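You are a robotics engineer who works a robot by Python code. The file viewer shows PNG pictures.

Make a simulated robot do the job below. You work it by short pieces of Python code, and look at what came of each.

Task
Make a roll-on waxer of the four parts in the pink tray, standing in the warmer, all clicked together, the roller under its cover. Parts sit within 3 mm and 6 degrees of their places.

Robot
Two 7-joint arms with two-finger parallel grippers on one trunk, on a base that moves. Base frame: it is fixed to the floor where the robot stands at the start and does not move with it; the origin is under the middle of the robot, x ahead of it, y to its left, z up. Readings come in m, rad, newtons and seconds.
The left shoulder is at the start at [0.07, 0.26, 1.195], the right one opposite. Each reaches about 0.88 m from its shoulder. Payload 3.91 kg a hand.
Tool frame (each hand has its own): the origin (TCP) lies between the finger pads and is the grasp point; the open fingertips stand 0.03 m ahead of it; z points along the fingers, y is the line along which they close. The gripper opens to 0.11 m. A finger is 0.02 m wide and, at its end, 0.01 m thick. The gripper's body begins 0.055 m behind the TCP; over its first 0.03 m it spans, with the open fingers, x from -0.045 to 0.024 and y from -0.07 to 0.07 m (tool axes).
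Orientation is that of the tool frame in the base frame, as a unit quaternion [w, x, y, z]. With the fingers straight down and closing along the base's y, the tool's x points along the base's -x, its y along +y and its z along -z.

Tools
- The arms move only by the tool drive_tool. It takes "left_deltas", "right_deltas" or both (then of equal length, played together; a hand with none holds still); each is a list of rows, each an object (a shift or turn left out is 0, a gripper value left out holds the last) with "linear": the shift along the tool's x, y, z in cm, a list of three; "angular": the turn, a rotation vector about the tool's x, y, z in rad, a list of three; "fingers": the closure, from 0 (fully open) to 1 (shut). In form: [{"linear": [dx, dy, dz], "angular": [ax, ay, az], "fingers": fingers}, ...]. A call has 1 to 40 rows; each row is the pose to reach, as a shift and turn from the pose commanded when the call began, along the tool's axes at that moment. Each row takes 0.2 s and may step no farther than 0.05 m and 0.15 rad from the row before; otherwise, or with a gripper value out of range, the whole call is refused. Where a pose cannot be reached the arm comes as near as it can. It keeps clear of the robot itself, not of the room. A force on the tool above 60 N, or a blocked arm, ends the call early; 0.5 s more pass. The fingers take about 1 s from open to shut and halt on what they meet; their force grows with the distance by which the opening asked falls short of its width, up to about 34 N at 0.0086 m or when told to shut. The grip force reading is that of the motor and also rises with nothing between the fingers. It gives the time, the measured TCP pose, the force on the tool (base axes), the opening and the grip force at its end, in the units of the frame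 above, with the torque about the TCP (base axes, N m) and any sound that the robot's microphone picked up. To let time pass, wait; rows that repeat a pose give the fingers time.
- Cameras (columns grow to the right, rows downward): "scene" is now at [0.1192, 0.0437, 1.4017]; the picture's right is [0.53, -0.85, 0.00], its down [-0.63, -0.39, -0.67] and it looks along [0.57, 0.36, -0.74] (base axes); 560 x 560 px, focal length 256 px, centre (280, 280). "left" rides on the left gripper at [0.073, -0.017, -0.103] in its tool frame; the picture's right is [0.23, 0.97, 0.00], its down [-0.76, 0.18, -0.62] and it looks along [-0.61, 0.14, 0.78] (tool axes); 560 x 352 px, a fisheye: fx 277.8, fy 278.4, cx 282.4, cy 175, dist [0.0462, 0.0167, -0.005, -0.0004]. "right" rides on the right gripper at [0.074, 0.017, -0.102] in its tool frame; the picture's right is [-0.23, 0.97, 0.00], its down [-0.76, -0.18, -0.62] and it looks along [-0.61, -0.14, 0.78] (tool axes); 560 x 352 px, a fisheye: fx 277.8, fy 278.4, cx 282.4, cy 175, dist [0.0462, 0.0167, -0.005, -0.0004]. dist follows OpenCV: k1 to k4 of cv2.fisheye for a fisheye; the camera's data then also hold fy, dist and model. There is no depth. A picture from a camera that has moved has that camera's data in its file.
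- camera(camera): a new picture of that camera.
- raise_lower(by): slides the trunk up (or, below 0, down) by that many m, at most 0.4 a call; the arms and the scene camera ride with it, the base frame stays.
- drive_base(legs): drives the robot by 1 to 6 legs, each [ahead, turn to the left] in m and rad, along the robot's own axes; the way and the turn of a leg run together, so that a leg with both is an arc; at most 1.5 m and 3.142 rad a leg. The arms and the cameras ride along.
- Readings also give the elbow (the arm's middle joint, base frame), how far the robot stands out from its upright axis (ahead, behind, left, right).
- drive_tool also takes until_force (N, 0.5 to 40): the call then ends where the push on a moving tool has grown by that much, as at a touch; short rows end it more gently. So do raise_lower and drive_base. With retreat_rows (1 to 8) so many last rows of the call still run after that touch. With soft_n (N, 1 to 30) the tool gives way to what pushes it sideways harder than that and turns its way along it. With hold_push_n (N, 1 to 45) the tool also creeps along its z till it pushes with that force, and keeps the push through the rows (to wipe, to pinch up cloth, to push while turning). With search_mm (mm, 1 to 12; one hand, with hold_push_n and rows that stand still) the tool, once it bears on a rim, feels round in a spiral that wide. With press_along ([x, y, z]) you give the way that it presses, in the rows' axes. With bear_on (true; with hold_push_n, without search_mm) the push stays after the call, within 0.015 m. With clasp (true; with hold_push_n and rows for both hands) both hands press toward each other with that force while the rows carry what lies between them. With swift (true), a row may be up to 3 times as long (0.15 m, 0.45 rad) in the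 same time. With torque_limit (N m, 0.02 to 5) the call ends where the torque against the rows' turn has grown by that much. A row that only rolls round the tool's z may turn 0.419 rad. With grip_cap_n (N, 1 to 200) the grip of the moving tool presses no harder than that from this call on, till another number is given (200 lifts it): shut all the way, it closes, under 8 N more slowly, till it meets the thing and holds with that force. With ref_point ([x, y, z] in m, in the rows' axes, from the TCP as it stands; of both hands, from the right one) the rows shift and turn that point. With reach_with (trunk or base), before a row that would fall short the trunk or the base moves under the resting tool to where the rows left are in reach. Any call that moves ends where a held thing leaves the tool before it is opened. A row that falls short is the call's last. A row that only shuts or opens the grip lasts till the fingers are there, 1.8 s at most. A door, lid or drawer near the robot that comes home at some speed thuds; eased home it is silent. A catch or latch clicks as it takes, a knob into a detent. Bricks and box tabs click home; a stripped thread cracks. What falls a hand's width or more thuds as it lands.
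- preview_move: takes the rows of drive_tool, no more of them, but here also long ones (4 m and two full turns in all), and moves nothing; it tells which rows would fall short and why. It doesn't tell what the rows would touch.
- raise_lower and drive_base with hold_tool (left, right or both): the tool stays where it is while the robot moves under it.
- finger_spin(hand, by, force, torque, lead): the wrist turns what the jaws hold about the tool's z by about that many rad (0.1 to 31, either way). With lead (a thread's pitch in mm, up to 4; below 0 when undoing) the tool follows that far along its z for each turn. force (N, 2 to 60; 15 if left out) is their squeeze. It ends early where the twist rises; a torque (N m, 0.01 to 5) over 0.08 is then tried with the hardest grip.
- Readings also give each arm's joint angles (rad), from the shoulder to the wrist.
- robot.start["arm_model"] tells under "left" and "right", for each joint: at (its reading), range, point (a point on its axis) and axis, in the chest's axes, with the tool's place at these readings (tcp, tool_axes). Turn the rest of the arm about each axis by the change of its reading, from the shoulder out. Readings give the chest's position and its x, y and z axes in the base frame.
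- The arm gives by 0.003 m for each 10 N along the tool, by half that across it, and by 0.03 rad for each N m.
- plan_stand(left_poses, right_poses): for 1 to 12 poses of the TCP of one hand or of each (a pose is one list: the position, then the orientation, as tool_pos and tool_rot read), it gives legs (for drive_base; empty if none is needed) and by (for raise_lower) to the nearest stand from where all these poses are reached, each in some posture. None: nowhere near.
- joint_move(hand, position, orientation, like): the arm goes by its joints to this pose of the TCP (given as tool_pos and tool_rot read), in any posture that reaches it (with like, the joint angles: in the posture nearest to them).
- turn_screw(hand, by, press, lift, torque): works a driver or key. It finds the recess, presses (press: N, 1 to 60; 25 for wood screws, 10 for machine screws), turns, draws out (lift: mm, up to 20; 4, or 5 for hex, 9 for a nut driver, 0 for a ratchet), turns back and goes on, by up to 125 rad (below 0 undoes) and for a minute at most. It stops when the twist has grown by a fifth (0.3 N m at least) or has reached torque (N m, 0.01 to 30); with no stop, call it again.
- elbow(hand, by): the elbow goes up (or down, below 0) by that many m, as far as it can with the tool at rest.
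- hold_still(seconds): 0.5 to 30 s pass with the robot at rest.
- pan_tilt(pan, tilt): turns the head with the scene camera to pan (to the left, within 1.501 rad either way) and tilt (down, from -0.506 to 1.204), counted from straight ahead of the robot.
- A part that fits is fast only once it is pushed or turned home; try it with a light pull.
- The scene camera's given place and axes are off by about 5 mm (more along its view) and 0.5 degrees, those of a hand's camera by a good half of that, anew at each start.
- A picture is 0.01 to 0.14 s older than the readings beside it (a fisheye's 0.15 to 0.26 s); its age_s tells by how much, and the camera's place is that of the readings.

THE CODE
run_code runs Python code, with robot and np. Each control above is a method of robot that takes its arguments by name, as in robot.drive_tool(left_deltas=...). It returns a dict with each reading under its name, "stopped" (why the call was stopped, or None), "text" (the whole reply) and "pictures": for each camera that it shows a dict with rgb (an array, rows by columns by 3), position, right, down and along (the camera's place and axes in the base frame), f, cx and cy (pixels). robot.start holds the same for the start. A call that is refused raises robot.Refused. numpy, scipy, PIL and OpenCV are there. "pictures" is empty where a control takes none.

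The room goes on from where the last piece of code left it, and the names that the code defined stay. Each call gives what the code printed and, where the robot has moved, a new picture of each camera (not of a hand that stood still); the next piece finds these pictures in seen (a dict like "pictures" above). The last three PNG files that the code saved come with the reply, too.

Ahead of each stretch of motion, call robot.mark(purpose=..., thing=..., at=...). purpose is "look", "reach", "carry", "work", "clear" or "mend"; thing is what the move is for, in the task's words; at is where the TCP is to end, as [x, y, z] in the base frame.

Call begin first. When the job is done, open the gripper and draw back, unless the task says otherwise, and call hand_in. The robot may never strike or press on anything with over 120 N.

Request:
begin()

```text
The code runs in /workdir/runs/start0.
time: 0.0
left_tool_pos: [0.4456, 0.4417, 1.1724]
left_tool_rot: [0.001, 0.001, 1.0, 0.0]
left_force: [0.2, 0.2, 0.3]
left_ft_torque: [-0.02, 0.01, -0.01]
left_finger_gap: 0.11
left_grip_force: 0.1
left_joint angles: [-0.349, 2.435, 0.401, 1.855, -1.196, 0.726, 2.332]
left_elbow: [0.1951, 0.499, 1.4616]
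right_tool_pos: [0.3154, 0.0394, 1.1721]
right_tool_rot: [0.0, 0.0, 1.0, -0.001]
right_force: [0.2, -0.5, 0.9]
right_ft_torque: [-0.01, 0.02, -0.01]
right_finger_gap: 0.1099
right_grip_force: 0.1
right_joint angles: [2.255, -0.063, -1.384, 1.962, -1.386, 0.674, -2.557]
right_elbow: [0.356, -0.2071, 1.4371]
trunk travel left (down, up): [-0.705, 0.235]
robot x, y, heading: [-0.0016, 0.0004, -0.001]
stands out: [0.499, 0.284, 0.58, 0.323]
chest position: [0.0015, 0.0014, 1.1941]
chest axes: [[1.0, 0.0, -0.0001], [0.0, 1.0, -0.0002], [0.0001, 0.0002, 1.0]]
head pan, tilt: [0.562, 0.831]
at 0 s; pictures: scene, right, left
```

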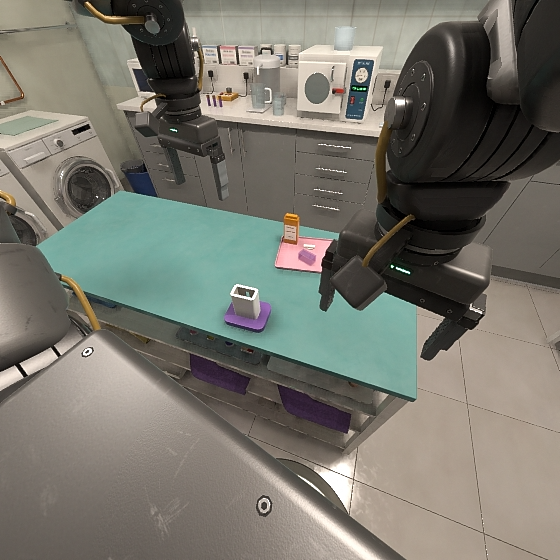

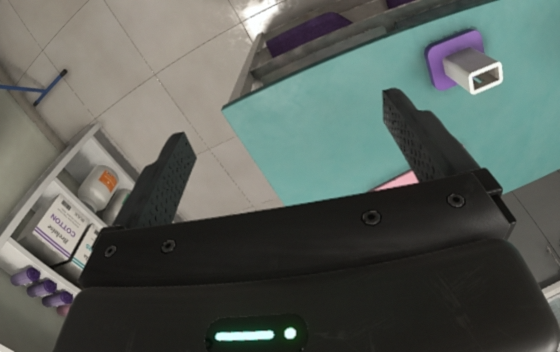

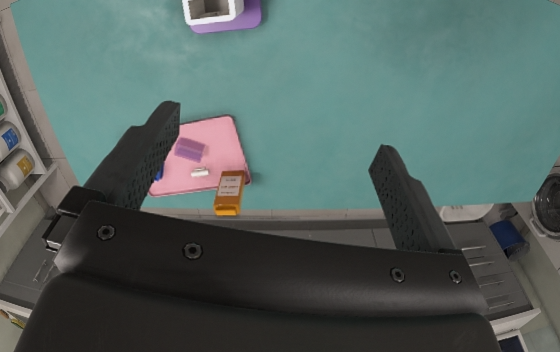

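```python
from PIL import Image
import cv2, json
print(robot.start.keys())
P=robot.start['pictures']
for k,v in P.items():
    print(k,{a:(b if a!='rgb' else b.shape) for a,b in v.items()})
def crop(pic,box,scale,name):
    im=Image.fromarray(np.asarray(pic['rgb']).astype(np.uint8)).crop(box)
    im=im.resize((im.width*scale,im.height*scale),Image.BICUBIC); im.save(name)
crop(P['scene'],(210,195,350,345),7,'a.png')
crop(P['left'],(130,100,270,230),7,'b.png')
crop(P['right'],(410,10,530,110),8,'c.png')
print(robot.start['arm_model'])
```

```text
dict_keys(['stopped', 'text', 'time', 'left_tool_pos', 'left_tool_rot', 'left_force', 'left_ft_torque', 'left_finger_gap', 'left_grip_force', 'left_joint angles', 'left_elbow', 'right_tool_pos', 'right_tool_rot', 'right_force', 'right_ft_torque', 'right_finger_gap', 'right_grip_force', 'right_joint angles', 'right_elbow', 'trunk travel left (down, up)', 'robot x, y, heading', 'stands out', 'chest position', 'chest axes', 'head pan, tilt', 'pictures', 'arm_model'])
scene {'position': array([0.1192, 0.0437, 1.4017]), 'right': array([ 5.322e-01, -8.466e-01,  1.000e-04]), 'down': array([-0.6257, -0.3934, -0.6736]), 'along': array([ 0.5703,  0.3584, -0.7391]), 'f': 256.2, 'cx': 280.0, 'cy': 280.0, 'age_s': 0.027, 'rgb': (560, 560, 3)}
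right {'position': array([0.2408, 0.0555, 1.2742]), 'right': array([2.274e-01, 9.738e-01, 6.000e-04]), 'down': array([ 0.7613, -0.1782,  0.6233]), 'along': array([ 0.6071, -0.1412, -0.7819]), 'f': 277.8, 'cx': 282.4, 'cy': 175.0, 'fy': 278.4, 'dist': array([ 0.0462,  0.0167, -0.005 , -0.0004]), 'model': 'fisheye', 'age_s': 0.2, 'rgb': (352, 560, 3)}
left {'position': array([0.3715, 0.425 , 1.2749]), 'right': array([-0.2265,  0.974 , -0.0022]), 'down': array([0.7607, 0.1783, 0.6243]), 'along': array([ 0.6084,  0.1397, -0.7812]), 'f': 277.8, 'cx': 282.4, 'cy': 175.0, 'fy': 278.4, 'dist': array([ 0.0462,  0.0167, -0.005 , -0.0004]), 'model': 'fisheye', 'age_s': 0.19, 'rgb': (352, 560, 3)}
{'left': {'at': [-0.34941, 2.43439, 0.40212, 1.85459, -1.19538, 0.72553, 2.33246], 'range': [[-1.15192, 2.96706], [-0.40143, 2.56563], [-2.56563, 2.56563], [0.03491, 2.51327], [-1.46608, 1.46608], [-2.00713, 2.00713], [-3.00197, 3.00197]], 'point': [[0.0698, 0.1875, 0.0001], [0.0698, 0.2599, 0.0001], [0.0994, 0.3336, 0.0812], [0.1978, 0.4965, 0.2681], [0.4089, 0.4047, 0.2254], [0.4446, 0.4419, 0.1674], [0.4447, 0.4419, 0.1124]], 'axis': [[0.0, -1.0, -0.0002], [0.9396, 0.0001, -0.3422], [-0.2601, -0.6496, -0.7144], [0.1632, 0.6996, -0.6956], [-0.5163, -0.5403, -0.6645], [-0.7223, 0.6915, -0.0011], [-0.0017, -0.0002, 1.0]], 'slides': [False, False, False, False, False, False, False], 'tcp': [0.4449, 0.4419, -0.0226], 'tool_axes': [[-1.0, 0.002, -0.0017], [0.002, 1.0, 0.0002], [0.0017, 0.0002, -1.0]]}, 'right': {'at': [2.25566, -0.06283, -1.38474, 1.9614, -1.38544, 0.673, -2.55621], 'range': [[-1.15192, 2.96706], [-0.40143, 2.56563], [-2.56563, 2.56563], [0.03491, 2.51327], [-1.46608, 1.46608], [-2.00713, 2.00713], [-3.00197, 3.00197]], 'point': [[0.0698, -0.188, 0.0], [0.0698, -0.2604, 0.0],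 [0.1576, -0.2533, 0.0717], [0.3572, -0.2063, 0.2422], [0.2738, 0.012, 0.2281], [0.3141, 0.0387, 0.1675], [0.3141, 0.0387, 0.1125]], 'axis': [[0.0, -1.0, -0.0002], [0.6326, 0.0002, -0.7745], [0.7729, 0.0626, 0.6314], [-0.6127, -0.1847, 0.7684], [0.652, 0.4314, 0.6236], [-0.5519, 0.8339, 0.0002], [0.0001, 0.0003, -1.0]], 'slides': [False, False, False, False, False, False, False], 'tcp': [0.3141, 0.0388, -0.0225], 'tool_axes': [[-1.0, 0.0008, -0.0001], [0.0008, 1.0, 0.0003], [0.0001, 0.0003, -1.0]]}}
at 0 s; pictures: a.png, b.png, c.png
```

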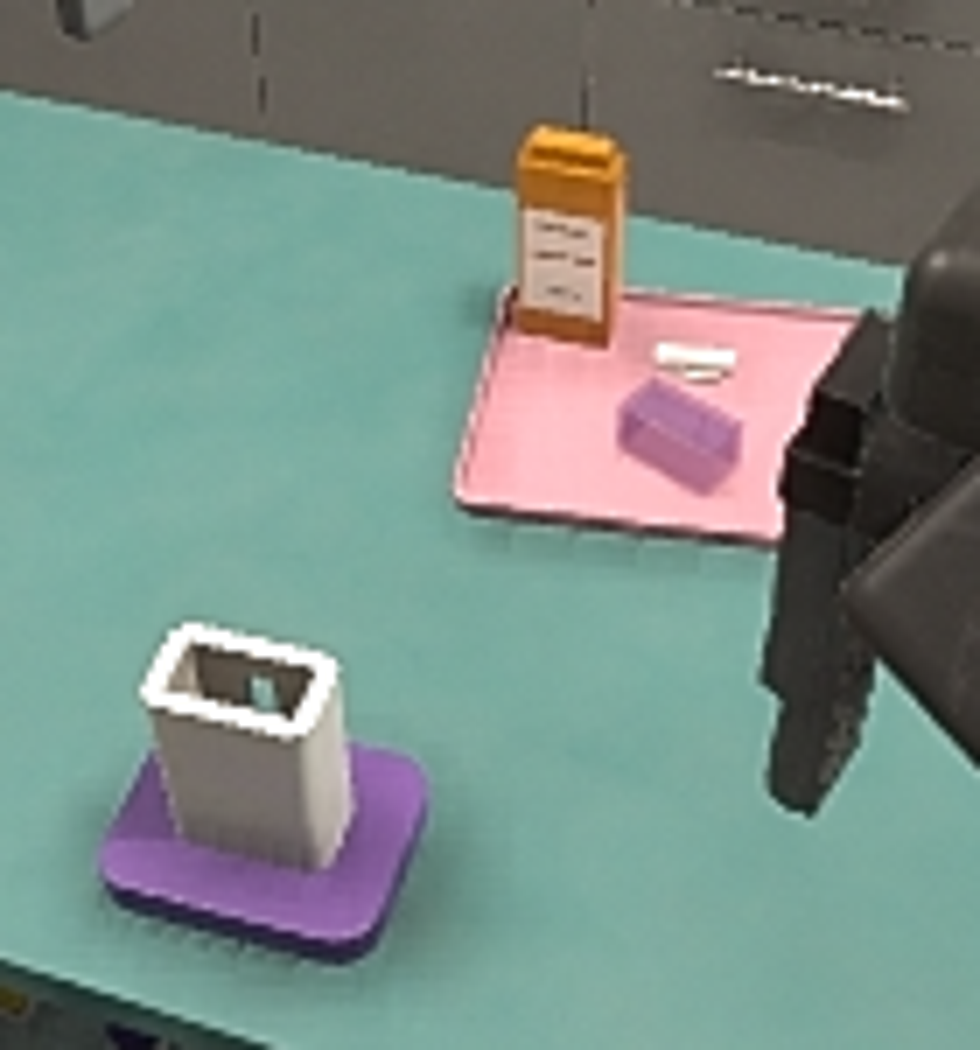

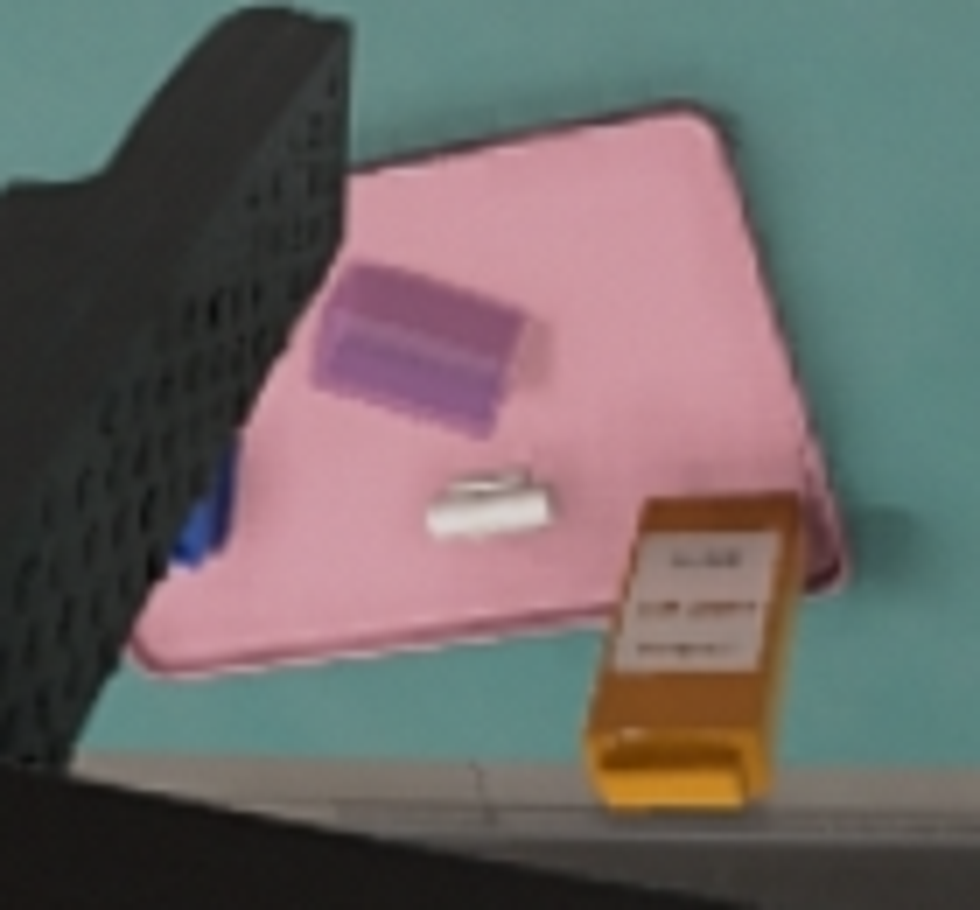

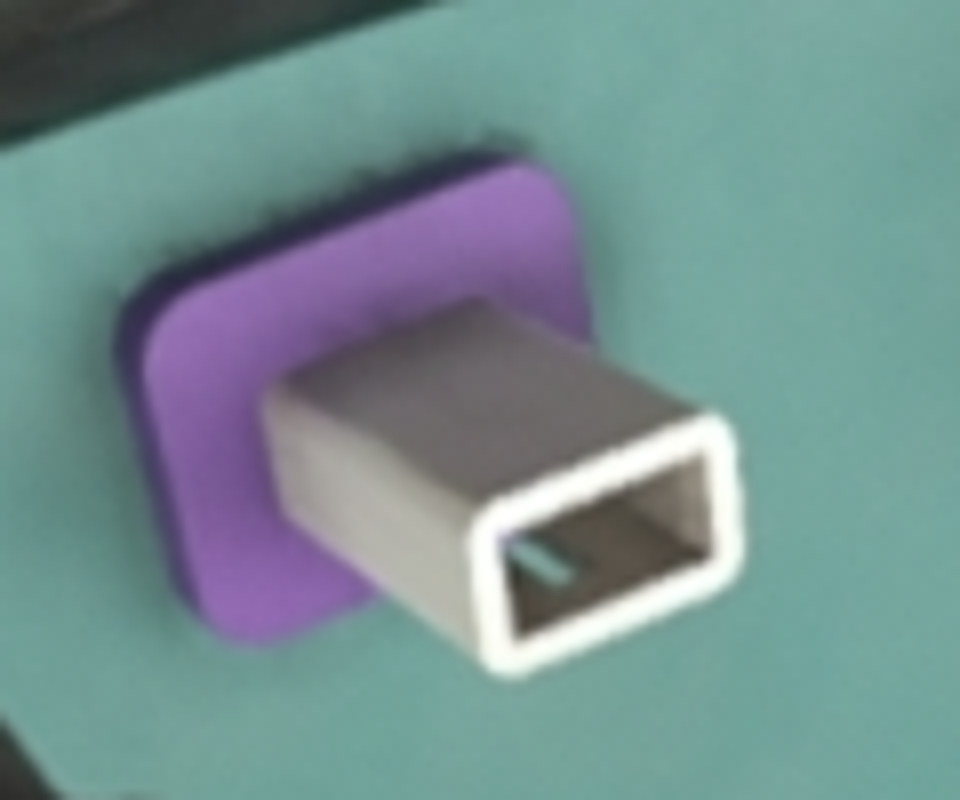

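```python
from scipy.spatial.transform import Rotation as Rot
from scipy.optimize import least_squares
def ray(p,u,v):
    if p.get('model')=='fisheye':
        K=np.array([[p['f'],0,p['cx']],[0,p['fy'],p['cy']],[0,0,1]])
        xd=(u-p['cx'])/p['f']; yd=(v-p['cy'])/p['fy']; td=np.hypot(xd,yd); t=td; k=p['dist']
        for _ in range(20):
            t=td/(1+k[0]*t**2+k[1]*t**4+k[2]*t**6+k[3]*t**8)
        s=np.sin(t)/max(td,1e-9); c=np.array([xd*s,yd*s,np.cos(t)])
    else:
        c=np.array([(u-p['cx'])/p['f'],(v-p['cy'])/p['f'],1])
    d=c[0]*np.array(p['right'])+c[1]*np.array(p['down'])+c[2]*np.array(p['along'])
    return np.array(p['position']),d/np.linalg.norm(d)
def proj(p,X):
    X=np.atleast_2d(X)-np.array(p['position'])
    x=X@np.array(p['right']);y=X@np.array(p['down']);z=X@np.array(p['along'])
    if p.get('model')=='fisheye':
        r=np.hypot(x,y);t=np.arctan2(r,z);k=p['dist']
        td=t*(1+k[0]*t**2+k[1]*t**4+k[2]*t**6+k[3]*t**8)
        return np.c_[p['cx']+p['f']*td*x/np.maximum(r,1e-12),p['cy']+p['fy']*td*y/np.maximum(r,1e-12)]
    return np.c_[p['cx']+p['f']*x/z,p['cy']+p['f']*y/z]
def tri(obs):
    A=np.zeros((3,3));b=np.zeros(3);R=[]
    for p,u,v in obs:
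        o,d=ray(p,u,v);M=np.eye(3)-np.outer(d,d);A+=M;b+=M@o;R.append((o,M))
    X=np.linalg.solve(A,b)
    return X,[round(float(np.linalg.norm(M@(X-o))),4) for o,M in R]
def onz(p,u,v,z):
    o,d=ray(p,u,v);return o+d*(z-o[2])/d[2]
np.set_printoptions(precision=4,suppress=True)
def S(x,y): return (P['scene'],210+x/7-.5,195+y/7-.5)
def L(x,y): return (P['left'],130+x/7-.5,100+y/7-.5)
def Rr(x,y): return (P['right'],410+x/8-.5,10+y/8-.5)
print('tray near left',tri([S(458,500),L(705,108)]))
print('tray far left',tri([S(508,288),L(845,580)]))
print('roller',tri([S(695,357),L(488,515)]))
print('cart bottom R',tri([S(608,347),L(645,497)]))
print('cart bottom L',tri([S(518,333),L(797,492)]))
print('cart top',tri([S(573,140),L(675,787)]))
print('cover top',tri([S(680,415),L(408,380)]))
print('warmer top',tri([S(243,680),Rr(610,545)]))
print('warmer in near R',tri([S(288,718),Rr(500,535)]))
print('warmer in near L',tri([S(163,690),Rr(705,450)]))
print('warmer in far L',tri([S(195,643),Rr(715,560)]))
print('warmer in far R',tri([S(317,670),Rr(515,645)]))
crop(P['left'],(170,0,280,50),8,'a.png')
```

```text
tray near left (array([0.6198, 0.3798, 0.8073]), [0.002, 0.002])
tray far left (array([0.7712, 0.4441, 0.8079]), [0.0004, 0.0004])
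roller (array([0.7667, 0.3304, 0.8138]), [0.0001, 0.0001])
cart bottom R (array([0.7588, 0.3772, 0.8036]), [0.0018, 0.0018])
cart bottom L (array([0.7468, 0.4239, 0.8015]), [0.0011, 0.0011])
cart top (array([0.7649, 0.4053, 0.9148]), [0.0011, 0.0011])
cover top (array([0.7074, 0.3084, 0.8306]), [0.0004, 0.0004])
warmer top (array([0.3968, 0.3164, 0.9406]), [0.0025, 0.0025])
warmer in near R (array([0.3965, 0.2981, 0.9323]), [0.0029, 0.0029])
warmer in near L (array([0.3825, 0.3397, 0.9354]), [0.0022, 0.0022])
warmer in far L (array([0.4016, 0.3406, 0.9408]), [0.0019, 0.0019])
warmer in far R (array([0.4162, 0.3004, 0.9366]), [0.0024, 0.0024])
at 0 s; pictures: a.png
```

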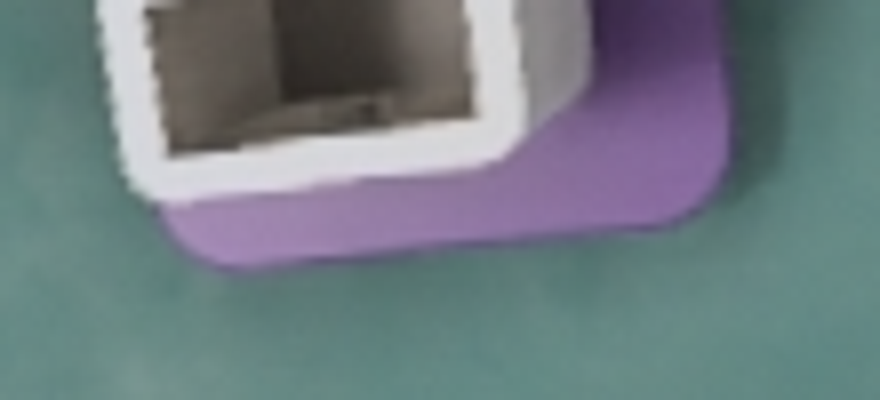

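```python
for uv in [(416,398),(65,273),(240,341),(123,191),(335,232),(415,305),(35,247)]:
    print(uv,onz(P['scene'],*uv,0.80))
print(tri([S(195,643),Rr(715,560),(P['left'],170+478/8-.5,118/8-.5)]))
print(tri([S(317,670),Rr(515,645),(P['left'],170+165/8-.5,158/8-.5)]))
print(tri([S(372,945),Rr(150,325)]), tri([S(103,860),Rr(550,165)]))
def Rdown(yaw): # tool pointing down; yaw=0 : tool y along base y
    return Rot.from_euler('z',yaw)*Rot.from_quat([0,1,0,0])
def q(R): 
    x=R.as_quat();return [float(x[3]),float(x[0]),float(x[1]),float(x[2])]
def Rq(qq): return Rot.from_quat([qq[1],qq[2],qq[3],qq[0]])
for yaw in [0.35,0.35-np.pi/2,0.35+np.pi/2,0.35+np.pi]:
    poses=[[0.765,0.405,0.90]+q(Rdown(yaw)),[0.765,0.405,1.0]+q(Rdown(yaw)),[0.77,0.33,0.83]+q(Rdown(yaw)),[0.79,0.25,0.83]+q(Rdown(yaw)),[0.41,0.32,1.07]+q(Rdown(yaw)),[0.41,0.32,0.95]+q(Rdown(yaw))]
    r=robot.plan_stand(left_poses=poses); print(yaw,r['text'])
```

```text
(416, 398) [ 0.443  -0.1124  0.8   ]
(65, 273) [0.2367 0.9449 0.8   ]
(240, 341) [0.3455 0.3092 0.8   ]
(123, 191) [0.6689 1.2513 0.8   ]
(335, 232) [0.9064 0.2895 0.8   ]
(415, 305) [ 0.7096 -0.0506  0.8   ]
(35, 247) [0.2501 1.1676 0.8   ]
(array([0.4217, 0.3672, 0.9055]), [0.0041, 0.0052, 0.0016])
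(array([0.4344, 0.3189, 0.9075]), [0.0026, 0.0051, 0.0026])
(array([0.3617, 0.2431, 0.8922]), [0.0002, 0.0002]) (array([0.3449, 0.3454, 0.8748]), [0.0037, 0.0037])
0.35 legs: [[0.075, 0.0], [0.0, -1.047]]
by: -0.2
-1.2207963267948965 legs: [[0.075, 0.0], [0.0, -1.047]]
by: -0.2
1.9207963267948966 legs: [[0.075, 0.0], [0.0, -1.047]]
by: -0.2
3.491592653589793 legs: [[0.075, 0.0], [0.0, -1.047]]
by: -0.2
at 0 s; pictures: scene
```

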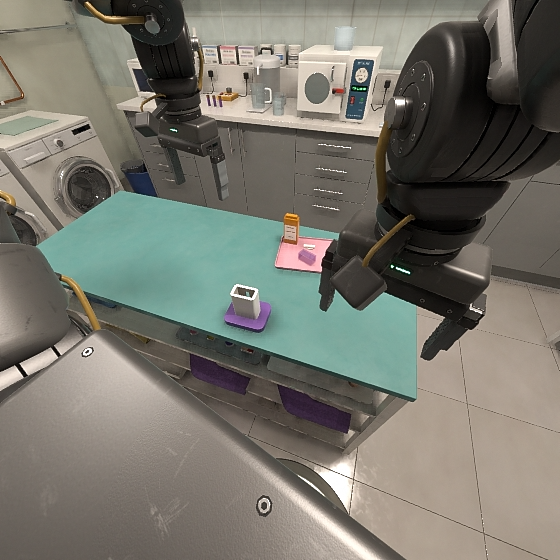

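```python
AM=robot.start['arm_model']
def fk(h,qv):
    m=AM[h];R=np.eye(3);t=np.zeros(3);pts=[]
    for i in range(7):
        a=np.array(m['axis'][i]);p=np.array(m['point'][i])
        pts.append(R@p+t)
        Ri=Rot.from_rotvec(a/np.linalg.norm(a)*(qv[i]-m['at'][i])).as_matrix()
        t=R@(p-Ri@p)+t;R=R@Ri
    return R@np.array(m['tcp'])+t,R@np.array(m['tool_axes']).T,pts
def ik(h,pos,R,stand,q0):
    x,y,hd,z=stand;C=Rot.from_euler('z',hd).as_matrix()
    pc=C.T@(np.array(pos)-[x,y,z]);Rc=C.T@R.as_matrix()
    rg=np.array(AM[h]['range'])
    def f(qv):
        p,Rm,_=fk(h,qv)
        return np.r_[(p-pc)*10,Rot.from_matrix(Rm@Rc.T).as_rotvec()*3,0.01*(qv-q0)]
    s=least_squares(f,np.clip(q0,rg[:,0]+.06,rg[:,1]-.06),bounds=(rg[:,0]+.05,rg[:,1]-.05))
    return s.x,np.linalg.norm(s.fun[:6])
q0=np.array(AM['left']['at'])
for e in [0.04,0.2,0.4,0.6,0.8,1.0,1.5,2,2.5]:
    qq=q0.copy();qq[3]=e;p,R,pts=fk('left',qq);print(e,np.linalg.norm(pts[5]-pts[1]))
for stand in [(0,0,0,1.0),(0.08,0,0,1.0),(0.08,0,-0.3,1.0),(0.08,0,-0.3,1.08)]:
  print(stand)
  for yaw in [0.3,0.3-np.pi/2,0.3+np.pi/2]:
    qq=q0
    for pos in [[0.765,0.405,0.93],[0.77,0.33,0.835],[0.79,0.25,0.84],[0.415,0.34,1.06],[0.415,0.34,0.95]]:
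        qq,e=ik('left',pos,Rdown(yaw),stand,qq);print('  ',round(yaw,2),pos,qq.round(2),round(e,3))
```

```text
0.04 0.6441337985637173
0.2 0.6461118082218072
0.4 0.6430380609602888
0.6 0.6338377204804357
0.8 0.6186159845252187
1.0 0.5975486852943546
1.5 0.5211136834772052
2 0.4159264444348715
2.5 0.29240811686462886
(0, 0, 0, 1.0)
   0.3 [0.765, 0.405, 0.93] [-1.1   2.52  1.13  1.03 -1.34  0.36  2.29] 1.268
   0.3 [0.77, 0.33, 0.835] [-1.1   2.52  0.93  1.3  -1.02  0.39  2.6 ] 1.4
   0.3 [0.79, 0.25, 0.84] [-1.1   2.52  1.    1.41 -0.97  0.34  2.73] 1.785
   0.3 [0.415, 0.34, 1.06] [-0.33  2.52  0.78  1.9  -1.42  0.89  2.82] 0.009
   0.3 [0.415, 0.34, 0.95] [-0.61  2.33  0.97  2.07 -1.42  0.64  2.95] 0.172
   -1.27 [0.765, 0.405, 0.93] [-1.1   2.52  1.13  1.03 -1.34  0.36  0.72] 1.268
   -1.27 [0.77, 0.33, 0.835] [-1.1   2.52  0.93  1.3  -1.02  0.39  1.03] 1.4
   -1.27 [0.79, 0.25, 0.84] [-1.1   2.52  1.    1.41 -0.97  0.34  1.16] 1.785
   -1.27 [0.415, 0.34, 1.06] [-0.33  2.52  0.78  1.9  -1.42  0.89  1.25] 0.009
   -1.27 [0.415, 0.34, 0.95] [-0.5   2.39  0.8   2.14 -1.24  0.63  1.5 ] 0.0
   1.87 [0.765, 0.405, 0.93] [-1.1   2.52  1.06  0.6  -1.42  0.56  2.95] 2.317
   1.87 [0.77, 0.33, 0.835] [-1.1   2.52  0.98  0.74 -1.42  0.67  2.95] 2.874
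   1.87 [0.79, 0.25, 0.84] [-1.1   2.52  1.07  0.8  -1.42  0.64  2.95] 3.38
   1.87 [0.415, 0.34, 1.06] [-0.34  2.52  0.03  1.34 -1.42  1.33  2.95] 2.581
   1.87 [0.415, 0.34, 0.95] [-0.61  2.52  0.08  1.25 -1.42  1.34  2.95] 2.623
(0.08, 0, 0, 1.0)
   0.3 [0.765, 0.405, 0.93] [-1.05  2.52  1.07  1.11 -1.42  0.42  2.33] 0.72
   0.3 [0.77, 0.33, 0.835] [-1.1   2.52  0.98  1.37 -1.16  0.39  2.63] 0.828
   0.3 [0.79, 0.25, 0.84] [-1.1   2.52  1.06  1.5  -1.1   0.34  2.78] 1.244
   0.3 [0.415, 0.34, 1.06] [-0.14  2.41  0.81  2.15 -1.42  0.98  2.95] 0.053
   0.3 [0.415, 0.34, 0.95] [-0.39  2.21  0.87  2.28 -1.42  0.74  2.95] 0.474
   -1.27 [0.765, 0.405, 0.93] [-1.05  2.52  1.07  1.11 -1.42  0.42  0.76] 0.721
   -1.27 [0.77, 0.33, 0.835] [-1.1   2.52  0.98  1.37 -1.16  0.39  1.06] 0.829
   -1.27 [0.79, 0.25, 0.84] [-1.1   2.52  1.06  1.5  -1.1   0.34  1.21] 1.244
   -1.27 [0.415, 0.34, 1.06] [-0.15  2.4   0.84  2.17 -1.42  0.97  1.42] 0.0
   -1.27 [0.415, 0.34, 0.95] [-0.33  2.28  0.83  2.43 -1.22  0.69  1.69] 0.0
   1.87 [0.765, 0.405, 0.93] [-1.1   2.52  0.89  0.61 -1.42  0.74  2.95] 2.077
   1.87 [0.77, 0.33, 0.835] [-1.1   2.52  0.85  0.76 -1.42  0.81  2.95] 2.612
   1.87 [0.79, 0.25, 0.84] [-1.1   2.52  0.97  0.83 -1.42  0.76  2.95] 3.131
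   1.87 [0.415, 0.34, 1.06] [-0.11  2.52 -0.14  1.57 -1.42  1.33  2.95] 2.601
   1.87 [0.415, 0.34, 0.95] [-0.35  2.52 -0.12  1.5  -1.42  1.35  2.95] 2.722
(0.08, 0, -0.3, 1.0)
   0.3 [0.765, 0.405, 0.93] [-0.73  2.49  0.19  1.14 -1.13  0.89  2.4 ] 0.0
   0.3 [0.77, 0.33, 0.835] [-0.88  2.45  0.4   1.34 -1.    0.64  2.7 ] 0.0
   0.3 [0.79, 0.25, 0.84] [-1.07  2.52  0.8   1.19 -1.29  0.54  2.65] 0.0
   0.3 [0.415, 0.34, 1.06] [ 0.43  2.42  0.26  2.34 -1.42  1.08  2.95] 0.0
   0.3 [0.415, 0.34, 0.95] [ 0.39  2.52 -0.25  2.46 -0.94  0.76  2.95] 0.374
   -1.27 [0.765, 0.405, 0.93] [-0.7   2.52  0.1   1.18 -1.02  0.92  0.91] 0.0
   -1.27 [0.77, 0.33, 0.835] [-0.86  2.48  0.31  1.37 -0.9   0.68  1.19] 0.0
   -1.27 [0.79, 0.25, 0.84] [-1.07  2.52  0.8   1.19 -1.29  0.54  1.08] 0.0
   -1.27 [0.415, 0.34, 1.06] [ 0.43  2.42  0.26  2.34 -1.42  1.08  1.38] 0.0
   -1.27 [0.415, 0.34, 0.95] [ 0.35  2.52 -0.19  2.46 -0.92  0.77  1.48] 0.324
   1.87 [0.765, 0.405, 0.93] [-1.1   2.52 -0.34  0.44 -1.42  1.79  2.95] 1.283
   1.87 [0.77, 0.33, 0.835] [-1.1   2.52  0.05  0.58 -1.42  1.46  2.95] 1.923
   1.87 [0.79, 0.25, 0.84] [-1.1   2.52  0.29  0.6  -1.42  1.3   2.95] 2.379
   1.87 [0.415, 0.34, 1.06] [ 0.09  2.52 -0.65  1.59 -1.42  1.34  2.95] 2.458
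   1.87 [0.415, 0.34, 0.95] [-0.    2.52 -0.68  1.63 -1.42  1.34  2.95] 2.547
(0.08, 0, -0.3, 1.08)
   0.3 [0.765, 0.405, 0.93] [-0.83  2.38  0.3   1.24 -1.06  0.7   2.5 ] 0.0
   0.3 [0.77, 0.33, 0.835] [-1.05  2.4   0.46  1.35 -0.91  0.52  2.74] 0.0
   0.3 [0.79, 0.25, 0.84] [-1.1   2.52  0.58  1.33 -0.94  0.52  2.86] 0.08
   0.3 [0.415, 0.34, 1.06] [ 0.46  2.52 -0.16  2.46 -1.03  0.85  2.95] 0.281
   0.3 [0.415, 0.34, 0.95] [ 0.1   2.52 -0.47  2.46 -0.63  0.48  2.95] 0.579
   -1.27 [0.765, 0.405, 0.93] [-0.77  2.49 -0.    1.33 -0.68  0.81  1.15] 0.0
   -1.27 [0.77, 0.33, 0.835] [-0.98  2.51  0.17  1.41 -0.6   0.61  1.35] 0.0
   -1.27 [0.79, 0.25, 0.84] [-1.1   2.52  0.58  1.33 -0.94  0.52  1.29] 0.08
   -1.27 [0.415, 0.34, 1.06] [ 0.41  2.52 -0.09  2.46 -1.    0.86  1.5 ] 0.181
   -1.27 [0.415, 0.34, 0.95] [ 0.08  2.52 -0.43  2.46 -0.64  0.48  1.43] 0.572
   1.87 [0.765, 0.405, 0.93] [-1.1   2.52 -0.15  0.54 -1.42  1.58  2.95] 1.475
   1.87 [0.77, 0.33, 0.835] [-1.1   2.49  0.15  0.66 -1.42  1.33  2.95] 2.251
   1.87 [0.79, 0.25, 0.84] [-1.1   2.52  0.29  0.68 -1.42  1.26  2.95] 2.628
   1.87 [0.415, 0.34, 1.06] [ 0.03  2.52 -0.68  1.63 -1.42  1.34  2.95] 2.485
   1.87 [0.415, 0.34, 0.95] [-0.18  2.52 -0.66  1.6  -1.42  1.38  2.95] 2.834
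at 0 s; pictures: none, as the robot has not moved
```

```python
PT=[[0.765,0.405,1.0],[0.765,0.405,0.92],[0.77,0.33,0.835],[0.79,0.25,0.84],[0.415,0.34,1.06],[0.415,0.34,0.94]]
for yaw in [0.26,0.26-np.pi/2,0.26+np.pi/2]:
    r=robot.plan_stand(right_poses=[p+q(Rdown(yaw)) for p in PT]); print(yaw,r['text'])
qr=np.array(AM['right']['at'])
for stand in [(0.07,0.10,1.05,1.05),(0.07,0.10,1.05,1.19),(0.08,0.08,1.2,1.05),(0.05,0.13,0.9,1.05)]:
  print(stand)
  for yaw in [0.26,0.26-np.pi/2,0.26+np.pi/2]:
    qq=qr.copy()
    for pos in PT:
        best=None
        for j7 in (qq[6],0):
            q1=qq.copy();q1[6]=j7
            s=ik('right',pos,Rdown(yaw),stand,q1)
            if best is None or s[1]<best[1]-1e-3: best=s
        qq,e=best;print('  ',round(yaw,2),pos,qq.round(2),round(e,3))
```

```text
0.26 legs: [[0.075, 0.0], [0.0, 1.571]]
by: 0.0
-1.3107963267948965 legs: [[0.075, 0.0], [0.0, 1.571]]
by: 0.0
1.8307963267948966 legs: [[0.075, 0.0], [0.0, 1.571]]
by: 0.0
(0.07, 0.1, 1.05, 1.05)
   0.26 [0.765, 0.405, 1.0] [ 2.41  0.6  -2.52  1.54 -1.11  0.56 -2.95] 0.899
   0.26 [0.765, 0.405, 0.92] [ 2.27  0.62 -2.52  1.55 -1.04  0.47 -2.95] 0.749
   0.26 [0.77, 0.33, 0.835] [ 2.19  0.79 -2.52  1.72 -1.05  0.26 -2.95] 0.718
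   0.26 [0.79, 0.25, 0.84] [ 2.29  0.97 -2.52  1.9  -1.2   0.14 -2.95] 0.939
   0.26 [0.415, 0.34, 1.06] [ 2.62  0.47 -1.97  2.16 -1.12  0.83 -2.23] 0.0
   0.26 [0.415, 0.34, 0.94] [ 2.38  0.46 -2.03  2.35 -1.02  0.46 -2.07] 0.0
   -1.31 [0.765, 0.405, 1.0] [ 2.23  0.48 -2.52  0.99 -1.42  0.79 -2.06] 0.046
   -1.31 [0.765, 0.405, 0.92] [ 2.13  0.57 -2.43  1.12 -1.3   0.64 -1.91] 0.0
   -1.31 [0.77, 0.33, 0.835] [ 2.1   0.83 -2.41  1.44 -1.18  0.4  -1.8 ] 0.0
   -1.31 [0.79, 0.25, 0.84] [ 2.23  1.01 -2.48  1.55 -1.25  0.34 -1.91] 0.0
   -1.31 [0.415, 0.34, 1.06] [ 2.58  0.48 -1.91  2.16 -1.18  0.82 -0.66] 0.0
   -1.31 [0.415, 0.34, 0.94] [ 2.34  0.47 -1.97  2.35 -1.08  0.46 -0.49] 0.0
   1.83 [0.765, 0.405, 1.0] [ 2.23  0.48 -2.52  0.99 -1.42  0.79  1.09] 0.047
   1.83 [0.765, 0.405, 0.92] [ 2.13  0.57 -2.43  1.12 -1.3   0.64  1.23] 0.0
   1.83 [0.77, 0.33, 0.835] [ 2.1   0.83 -2.41  1.44 -1.18  0.4   1.34] 0.0
   1.83 [0.79, 0.25, 0.84] [ 2.23  1.01 -2.48  1.55 -1.25  0.34  1.23] 0.0
   1.83 [0.415, 0.34, 1.06] [ 2.58  0.48 -1.91  2.16 -1.18  0.82  2.48] 0.0
   1.83 [0.415, 0.34, 0.94] [ 2.34  0.47 -1.97  2.35 -1.08  0.46  2.65] 0.0
(0.07, 0.1, 1.05, 1.19)
   0.26 [0.765, 0.405, 1.0] [ 2.16  0.63 -2.52  1.53 -0.99  0.4  -2.95] 0.676
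   0.26 [0.765, 0.405, 0.92] [ 1.99  0.62 -2.52  1.48 -0.9   0.32 -2.95] 0.626
   0.26 [0.77, 0.33, 0.835] [ 1.87  0.75 -2.52  1.59 -0.86  0.12 -2.95] 0.71
   0.26 [0.79, 0.25, 0.84] [ 1.93  0.91 -2.52  1.76 -0.97 -0.02 -2.95] 0.949
   0.26 [0.415, 0.34, 1.06] [ 2.37  0.43 -2.1   2.36 -0.95  0.4  -2.06] 0.0
   0.26 [0.415, 0.34, 0.94] [ 2.06  0.35 -2.22  2.36 -0.93  0.02 -2.06] 0.0
   -1.31 [0.765, 0.405, 1.0] [ 1.92  0.66 -2.11  1.1  -1.42  0.39 -1.96] 0.0
   -1.31 [0.765, 0.405, 0.92] [ 1.77  0.68 -2.1   1.11 -1.28  0.31 -1.92] 0.0
   -1.31 [0.77, 0.33, 0.835] [ 1.65  0.87 -2.1   1.31 -1.12  0.17 -1.89] 0.0
   -1.31 [0.79, 0.25, 0.84] [ 1.7   1.07 -2.13  1.45 -1.14  0.12 -1.97] 0.0
   -1.31 [0.415, 0.34, 1.06] [ 2.19  0.5  -1.83  2.37 -1.21  0.41 -0.48] 0.0
   -1.31 [0.415, 0.34, 0.94] [ 1.9   0.44 -1.97  2.37 -1.18  0.03 -0.48] 0.0
   1.83 [0.765, 0.405, 1.0] [ 1.92  0.66 -2.11  1.09 -1.42  0.39  1.18] 0.0
   1.83 [0.765, 0.405, 0.92] [ 1.77  0.68 -2.1   1.11 -1.28  0.31  1.22] 0.0
   1.83 [0.77, 0.33, 0.835] [ 1.65  0.87 -2.1   1.31 -1.12  0.17  1.25] 0.0
   1.83 [0.79, 0.25, 0.84] [ 1.7   1.07 -2.13  1.44 -1.14  0.12  1.17] 0.0
   1.83 [0.415, 0.34, 1.06] [ 2.19  0.5  -1.83  2.37 -1.21  0.41  2.66] 0.0
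   1.83 [0.415, 0.34, 0.94] [ 1.9   0.44 -1.97  2.37 -1.18  0.03  2.66] 0.0
(0.08, 0.08, 1.2, 1.05)
   0.26 [0.765, 0.405, 1.0] [ 2.5   0.78 -2.52  1.64 -1.27  0.48 -2.95] 0.863
   0.26 [0.765, 0.405, 0.92] [ 2.35  0.81 -2.52  1.64 -1.18  0.38 -2.95] 0.711
   0.26 [0.77, 0.33, 0.835] [ 2.28  1.   -2.52  1.82 -1.2   0.18 -2.95] 0.676
   0.26 [0.79, 0.25, 0.84] [ 2.42  1.21 -2.52  1.98 -1.4   0.07 -2.95] 0.887
   0.26 [0.415, 0.34, 1.06] [ 2.65  0.58 -1.97  2.24 -1.19  0.84 -2.13] 0.0
   0.26 [0.415, 0.34, 0.94] [ 2.39  0.58 -2.02  2.44 -1.07  0.46 -1.95] 0.0
   -1.31 [0.765, 0.405, 1.0] [ 2.37  0.71 -2.52  1.23 -1.42  0.65 -1.91] 0.13
   -1.31 [0.765, 0.405, 0.92] [ 2.25  0.77 -2.49  1.3  -1.31  0.56 -1.83] 0.0
   -1.31 [0.77, 0.33, 0.835] [ 2.24  1.02 -2.52  1.57 -1.22  0.33 -1.76] 0.0
   -1.31 [0.79, 0.25, 0.84] [ 2.4   1.25 -2.52  1.65 -1.41  0.22 -1.91] 0.0
   -1.31 [0.415, 0.34, 1.06] [ 2.64  0.58 -1.95  2.24 -1.2   0.83 -0.56] 0.0
   -1.31 [0.415, 0.34, 0.94] [ 2.38  0.58 -2.    2.44 -1.09  0.46 -0.38] 0.0
   1.83 [0.765, 0.405, 1.0] [ 2.37  0.71 -2.52  1.23 -1.42  0.65  1.23] 0.13
   1.83 [0.765, 0.405, 0.92] [ 2.25  0.77 -2.49  1.3  -1.31  0.56  1.31] 0.0
   1.83 [0.77, 0.33, 0.835] [ 2.24  1.02 -2.52  1.57 -1.22  0.33  1.38] 0.0
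   1.83 [0.79, 0.25, 0.84] [ 2.4   1.25 -2.52  1.64 -1.41  0.22  1.24] 0.0
   1.83 [0.415, 0.34, 1.06] [ 2.64  0.58 -1.95  2.24 -1.2   0.83  2.59] 0.0
   1.83 [0.415, 0.34, 0.94] [ 2.38  0.58 -2.    2.44 -1.09  0.46  2.76] 0.0
(0.05, 0.13, 0.9, 1.05)
   0.26 [0.765, 0.405, 1.0] [ 2.35  0.45 -2.52  1.46 -0.98  0.62 -2.95] 1.015
   0.26 [0.765, 0.405, 0.92] [ 2.22  0.46 -2.52  1.46 -0.93  0.52 -2.95] 0.875
   0.26 [0.77, 0.33, 0.835] [ 2.14  0.61 -2.52  1.63 -0.95  0.31 -2.95] 0.862
   0.26 [0.79, 0.25, 0.84] [ 2.21  0.77 -2.52  1.8  -1.06  0.19 -2.95] 1.094
   0.26 [0.415, 0.34, 1.06] [ 2.61  0.39 -1.99  2.1  -1.08  0.83 -2.36] 0.0
   0.26 [0.415, 0.34, 0.94] [ 2.38  0.38 -2.05  2.28 -0.98  0.47 -2.21] 0.0
   -1.31 [0.765, 0.405, 1.0] [ 2.13  0.3  -2.52  0.79 -1.42  0.88 -2.19] 0.136
   -1.31 [0.765, 0.405, 0.92] [ 2.01  0.35 -2.43  0.83 -1.33  0.77 -2.11] 0.0
   -1.31 [0.77, 0.33, 0.835] [ 1.99  0.64 -2.34  1.25 -1.18  0.47 -1.93] 0.0
   -1.31 [0.79, 0.25, 0.84] [ 2.08  0.82 -2.39  1.37 -1.21  0.41 -2.02] 0.0
   -1.31 [0.415, 0.34, 1.06] [ 2.51  0.42 -1.84  2.09 -1.24  0.8  -0.81] 0.0
   -1.31 [0.415, 0.34, 0.94] [ 2.27  0.42 -1.89  2.28 -1.13  0.47 -0.64] 0.0
   1.83 [0.765, 0.405, 1.0] [ 2.13  0.3  -2.52  0.79 -1.42  0.88  0.95] 0.137
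   1.83 [0.765, 0.405, 0.92] [ 2.01  0.35 -2.43  0.83 -1.33  0.77  1.03] 0.0
   1.83 [0.77, 0.33, 0.835] [ 1.99  0.64 -2.34  1.25 -1.18  0.47  1.21] 0.0
   1.83 [0.79, 0.25, 0.84] [ 2.08  0.82 -2.39  1.37 -1.21  0.42  1.12] 0.0
   1.83 [0.415, 0.34, 1.06] [ 2.51  0.42 -1.84  2.09 -1.24  0.8   2.33] 0.0
   1.83 [0.415, 0.34, 0.94] [ 2.27  0.42 -1.89  2.28 -1.13  0.47  2.5 ] 0.0
at 0 s; pictures: scene
```

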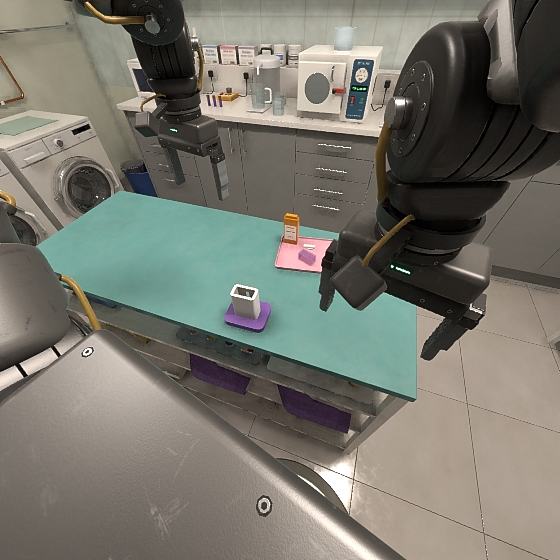

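```python
for stand in [(0.075,0.049,1.15,1.03),(0.075,0.049,1.15,1.1),(0.075,0.049,1.15,1.19),(0.08,0.055,1.2,1.08)]:
  print(stand)
  for yaw in [0.26-np.pi/2]:
    qq=qr.copy();qq[6]=-1
    for pos in PT:
        qq,e=ik('right',pos,Rdown(yaw),stand,qq);print('  ',round(yaw,2),pos,qq.round(2),round(e,3))
robot.mark(purpose='look',thing='room to turn toward the warmer',at=[0.3154,0.0394,1.1721])
r=robot.pan_tilt(pan=1.45,tilt=0.45);print(r['text'])
```

```text
(0.075, 0.049, 1.15, 1.03)
   -1.31 [0.765, 0.405, 1.0] [ 2.28  0.54 -2.52  1.01 -1.42  0.75 -1.99] 0.209
   -1.31 [0.765, 0.405, 0.92] [ 2.15  0.57 -2.49  1.02 -1.34  0.71 -1.95] 0.0
   -1.31 [0.77, 0.33, 0.835] [ 2.15  0.85 -2.45  1.4  -1.22  0.43 -1.79] 0.0
   -1.31 [0.79, 0.25, 0.84] [ 2.31  1.05 -2.52  1.53 -1.3   0.35 -1.89] 0.0
   -1.31 [0.415, 0.34, 1.06] [ 2.58  0.47 -1.93  2.03 -1.29  0.85 -0.74] 0.0
   -1.31 [0.415, 0.34, 0.94] [ 2.34  0.5  -1.96  2.25 -1.15  0.53 -0.53] 0.0
(0.075, 0.049, 1.15, 1.1)
   -1.31 [0.765, 0.405, 1.0] [ 2.16  0.55 -2.52  1.   -1.35  0.73 -1.96] 0.0
   -1.31 [0.765, 0.405, 0.92] [ 2.05  0.64 -2.44  1.11 -1.22  0.58 -1.84] 0.0
   -1.31 [0.77, 0.33, 0.835] [ 2.    0.87 -2.43  1.4  -1.1   0.35 -1.75] 0.0
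   -1.31 [0.79, 0.25, 0.84] [ 2.14  1.07 -2.49  1.54 -1.16  0.27 -1.85] 0.0
   -1.31 [0.415, 0.34, 1.06] [ 2.48  0.49 -1.98  2.18 -1.15  0.67 -0.59] 0.0
   -1.31 [0.415, 0.34, 0.94] [ 2.22  0.47 -2.06  2.3  -1.07  0.32 -0.49] 0.0
(0.075, 0.049, 1.15, 1.19)
   -1.31 [0.765, 0.405, 1.0] [ 1.99  0.66 -2.33  1.09 -1.29  0.52 -1.88] 0.0
   -1.31 [0.765, 0.405, 0.92] [ 1.84  0.68 -2.3   1.1  -1.15  0.43 -1.82] 0.0
   -1.31 [0.77, 0.33, 0.835] [ 1.74  0.88 -2.31  1.31 -1.01  0.25 -1.78] 0.0
   -1.31 [0.79, 0.25, 0.84] [ 1.82  1.08 -2.35  1.46 -1.03  0.18 -1.87] 0.0
   -1.31 [0.415, 0.34, 1.06] [ 2.26  0.5  -1.99  2.28 -1.13  0.41 -0.5 ] 0.0
   -1.31 [0.415, 0.34, 0.94] [ 1.98  0.45 -2.1   2.29 -1.08  0.06 -0.5 ] 0.0
(0.08, 0.055, 1.2, 1.08)
   -1.31 [0.765, 0.405, 1.0] [ 2.25  0.64 -2.51  1.09 -1.42  0.68 -1.96] 0.0
   -1.31 [0.765, 0.405, 0.92] [ 2.14  0.74 -2.44  1.21 -1.28  0.54 -1.82] 0.0
   -1.31 [0.77, 0.33, 0.835] [ 2.1   0.98 -2.45  1.5  -1.17  0.32 -1.75] 0.0
   -1.31 [0.79, 0.25, 0.84] [ 2.27  1.19 -2.51  1.6  -1.28  0.23 -1.87] 0.0
   -1.31 [0.415, 0.34, 1.06] [ 2.55  0.55 -1.98  2.22 -1.17  0.73 -0.55] 0.0
   -1.31 [0.415, 0.34, 0.94] [ 2.29  0.53 -2.05  2.37 -1.08  0.37 -0.42] 0.0
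time: 1.6
left_tool_pos: [0.4456, 0.4417, 1.1724]
left_tool_rot: [0.001, 0.001, 1.0, 0.0]
left_force: [0.0, -0.3, -0.1]
left_ft_torque: [0.04, -0.01, 0.01]
left_finger_gap: 0.11
left_grip_force: 0.1
left_joint angles: [-0.349, 2.435, 0.401, 1.855, -1.196, 0.726, 2.332]
left_elbow: [0.1951, 0.499, 1.4616]
right_tool_pos: [0.3154, 0.0394, 1.1721]
right_tool_rot: [0.0, 0.0, 1.0, -0.001]
right_force: [0.2, 0.5, 0.7]
right_ft_torque: [0.01, 0.0, -0.03]
right_finger_gap: 0.1099
right_grip_force: 0.1
right_joint angles: [2.255, -0.063, -1.384, 1.962, -1.386, 0.674, -2.557]
right_elbow: [0.356, -0.2071, 1.4371]
trunk travel left (down, up): [-0.705, 0.235]
robot x, y, heading: [-0.0016, 0.0004, -0.001]
stands out: [0.499, 0.284, 0.58, 0.323]
chest position: [0.0015, 0.0014, 1.1941]
chest axes: [[1.0, 0.0, -0.0002], [0.0, 1.0, -0.0002], [0.0002, 0.0002, 1.0]]
head pan, tilt: [1.449, 0.452]
at 2 s; pictures: scene
```

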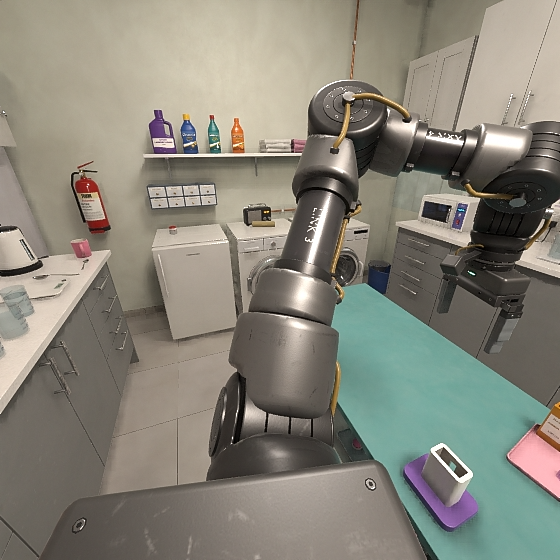

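```python
P1=dict(seen)
for uv in [(110,252),(0,412),(50,340),(20,270),(15,330)]:
    print(uv,onz(P1['scene'],*uv,0.9))
print(onz(P1['scene'],130,365,0.0))
```

```text
(110, 252) [-0.7988  1.7108  0.9   ]
(0, 412) [-0.535   0.5721  0.9   ]
(50, 340) [-0.5955  0.8397  0.9   ]
(20, 270) [-1.1336  1.4728  0.9   ]
(15, 330) [-0.75    0.9118  0.9   ]
[-0.8943  1.6964  0.    ]
at 2 s; pictures: none, as the robot has not moved
```

```python
def show(r,h='right'):
    print('t',r['time'],'stop',r['stopped'])
    for k in ['tool_pos','tool_rot','force','ft_torque','finger_gap','grip_force','joint angles']: print(' ',k,r[h+'_'+k])
    for l in r['text'].split('\n'):
        if not l.startswith(('left_','right_','time','trunk','stands','chest axes','head pan')): print(' ',l)
robot.mark(purpose='reach',thing='wax cartridge in the pink tray',at=[0.163,0.356,1.082])
r=robot.drive_base(legs=[[0.095,1.17]]);show(r)
if not r['stopped']:
    r=robot.raise_lower(by=-0.09);show(r)
    robot.mark(purpose='look',thing='warmer and pink tray',at=list(r['right_tool_pos']))
    r=robot.pan_tilt(pan=-1.12,tilt=0.35)
last=r
```

```text
t 5.0 stop None
  tool_pos [0.1624, 0.354, 1.1717]
  tool_rot [0.0, -0.551, 0.834, 0.0]
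  force [0.5, -0.2, 0.3]
  ft_torque [-0.01, -0.01, 0.02]
  finger_gap 0.1099
  grip_force 0.1
  joint angles [2.255, -0.063, -1.384, 1.962, -1.386, 0.672, -2.555]
  robot x, y, heading: [0.0756, 0.0493, 1.166]
  chest position: [0.075, 0.0489, 1.1944]
t 6.7 stop None
  tool_pos [0.1618, 0.3525, 1.0837]
  tool_rot [0.0, -0.55, 0.835, 0.0]
  force [-0.3, -0.2, 0.4]
  ft_torque [-0.01, -0.04, 0.0]
  finger_gap 0.1099
  grip_force 0.1
  joint angles [2.257, -0.063, -1.384, 1.962, -1.384, 0.674, -2.555]
  robot x, y, heading: [0.0755, 0.0492, 1.166]
  chest position: [0.0741, 0.0499, 1.1047]
at 9 s; pictures: scene, right, left
```

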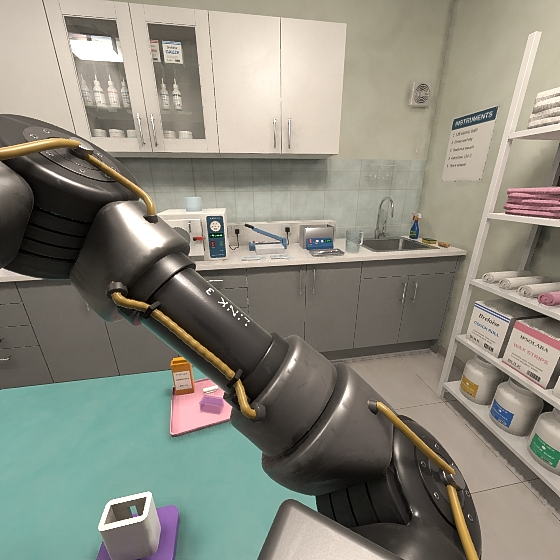

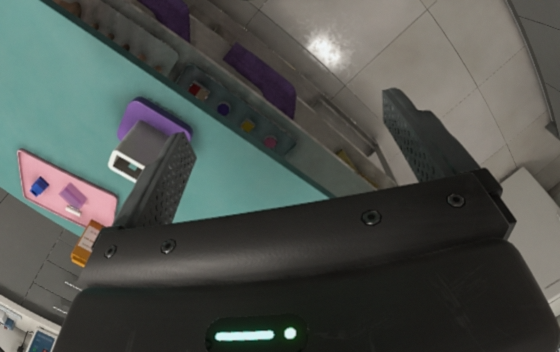

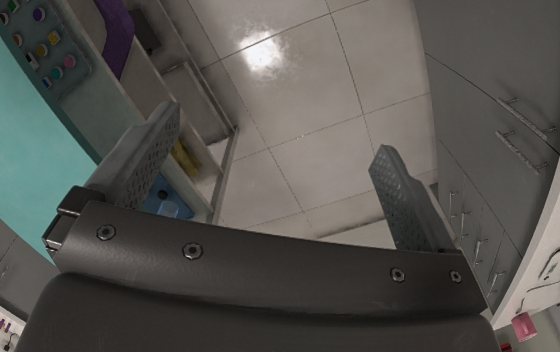

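```python
P2=dict(seen)
crop(P2['scene'],(85,480,195,560),9,'a.png')
crop(P2['scene'],(160,345,250,445),9,'b.png')
crop(P2['right'],(10,130,170,275),6,'c.png')
print({k:v for k,v in P2['scene'].items() if k!='rgb'})
```

```text
{'position': array([0.1908, 0.1   , 1.3558]), 'right': array([ 0.0468, -0.9989,  0.0002]), 'down': array([-0.3419, -0.0162, -0.9396]), 'along': array([ 0.9386,  0.0439, -0.3423]), 'f': 256.2, 'cx': 280.0, 'cy': 280.0, 'age_s': 0.032}
at 9 s; pictures: a.png, b.png, c.png
```

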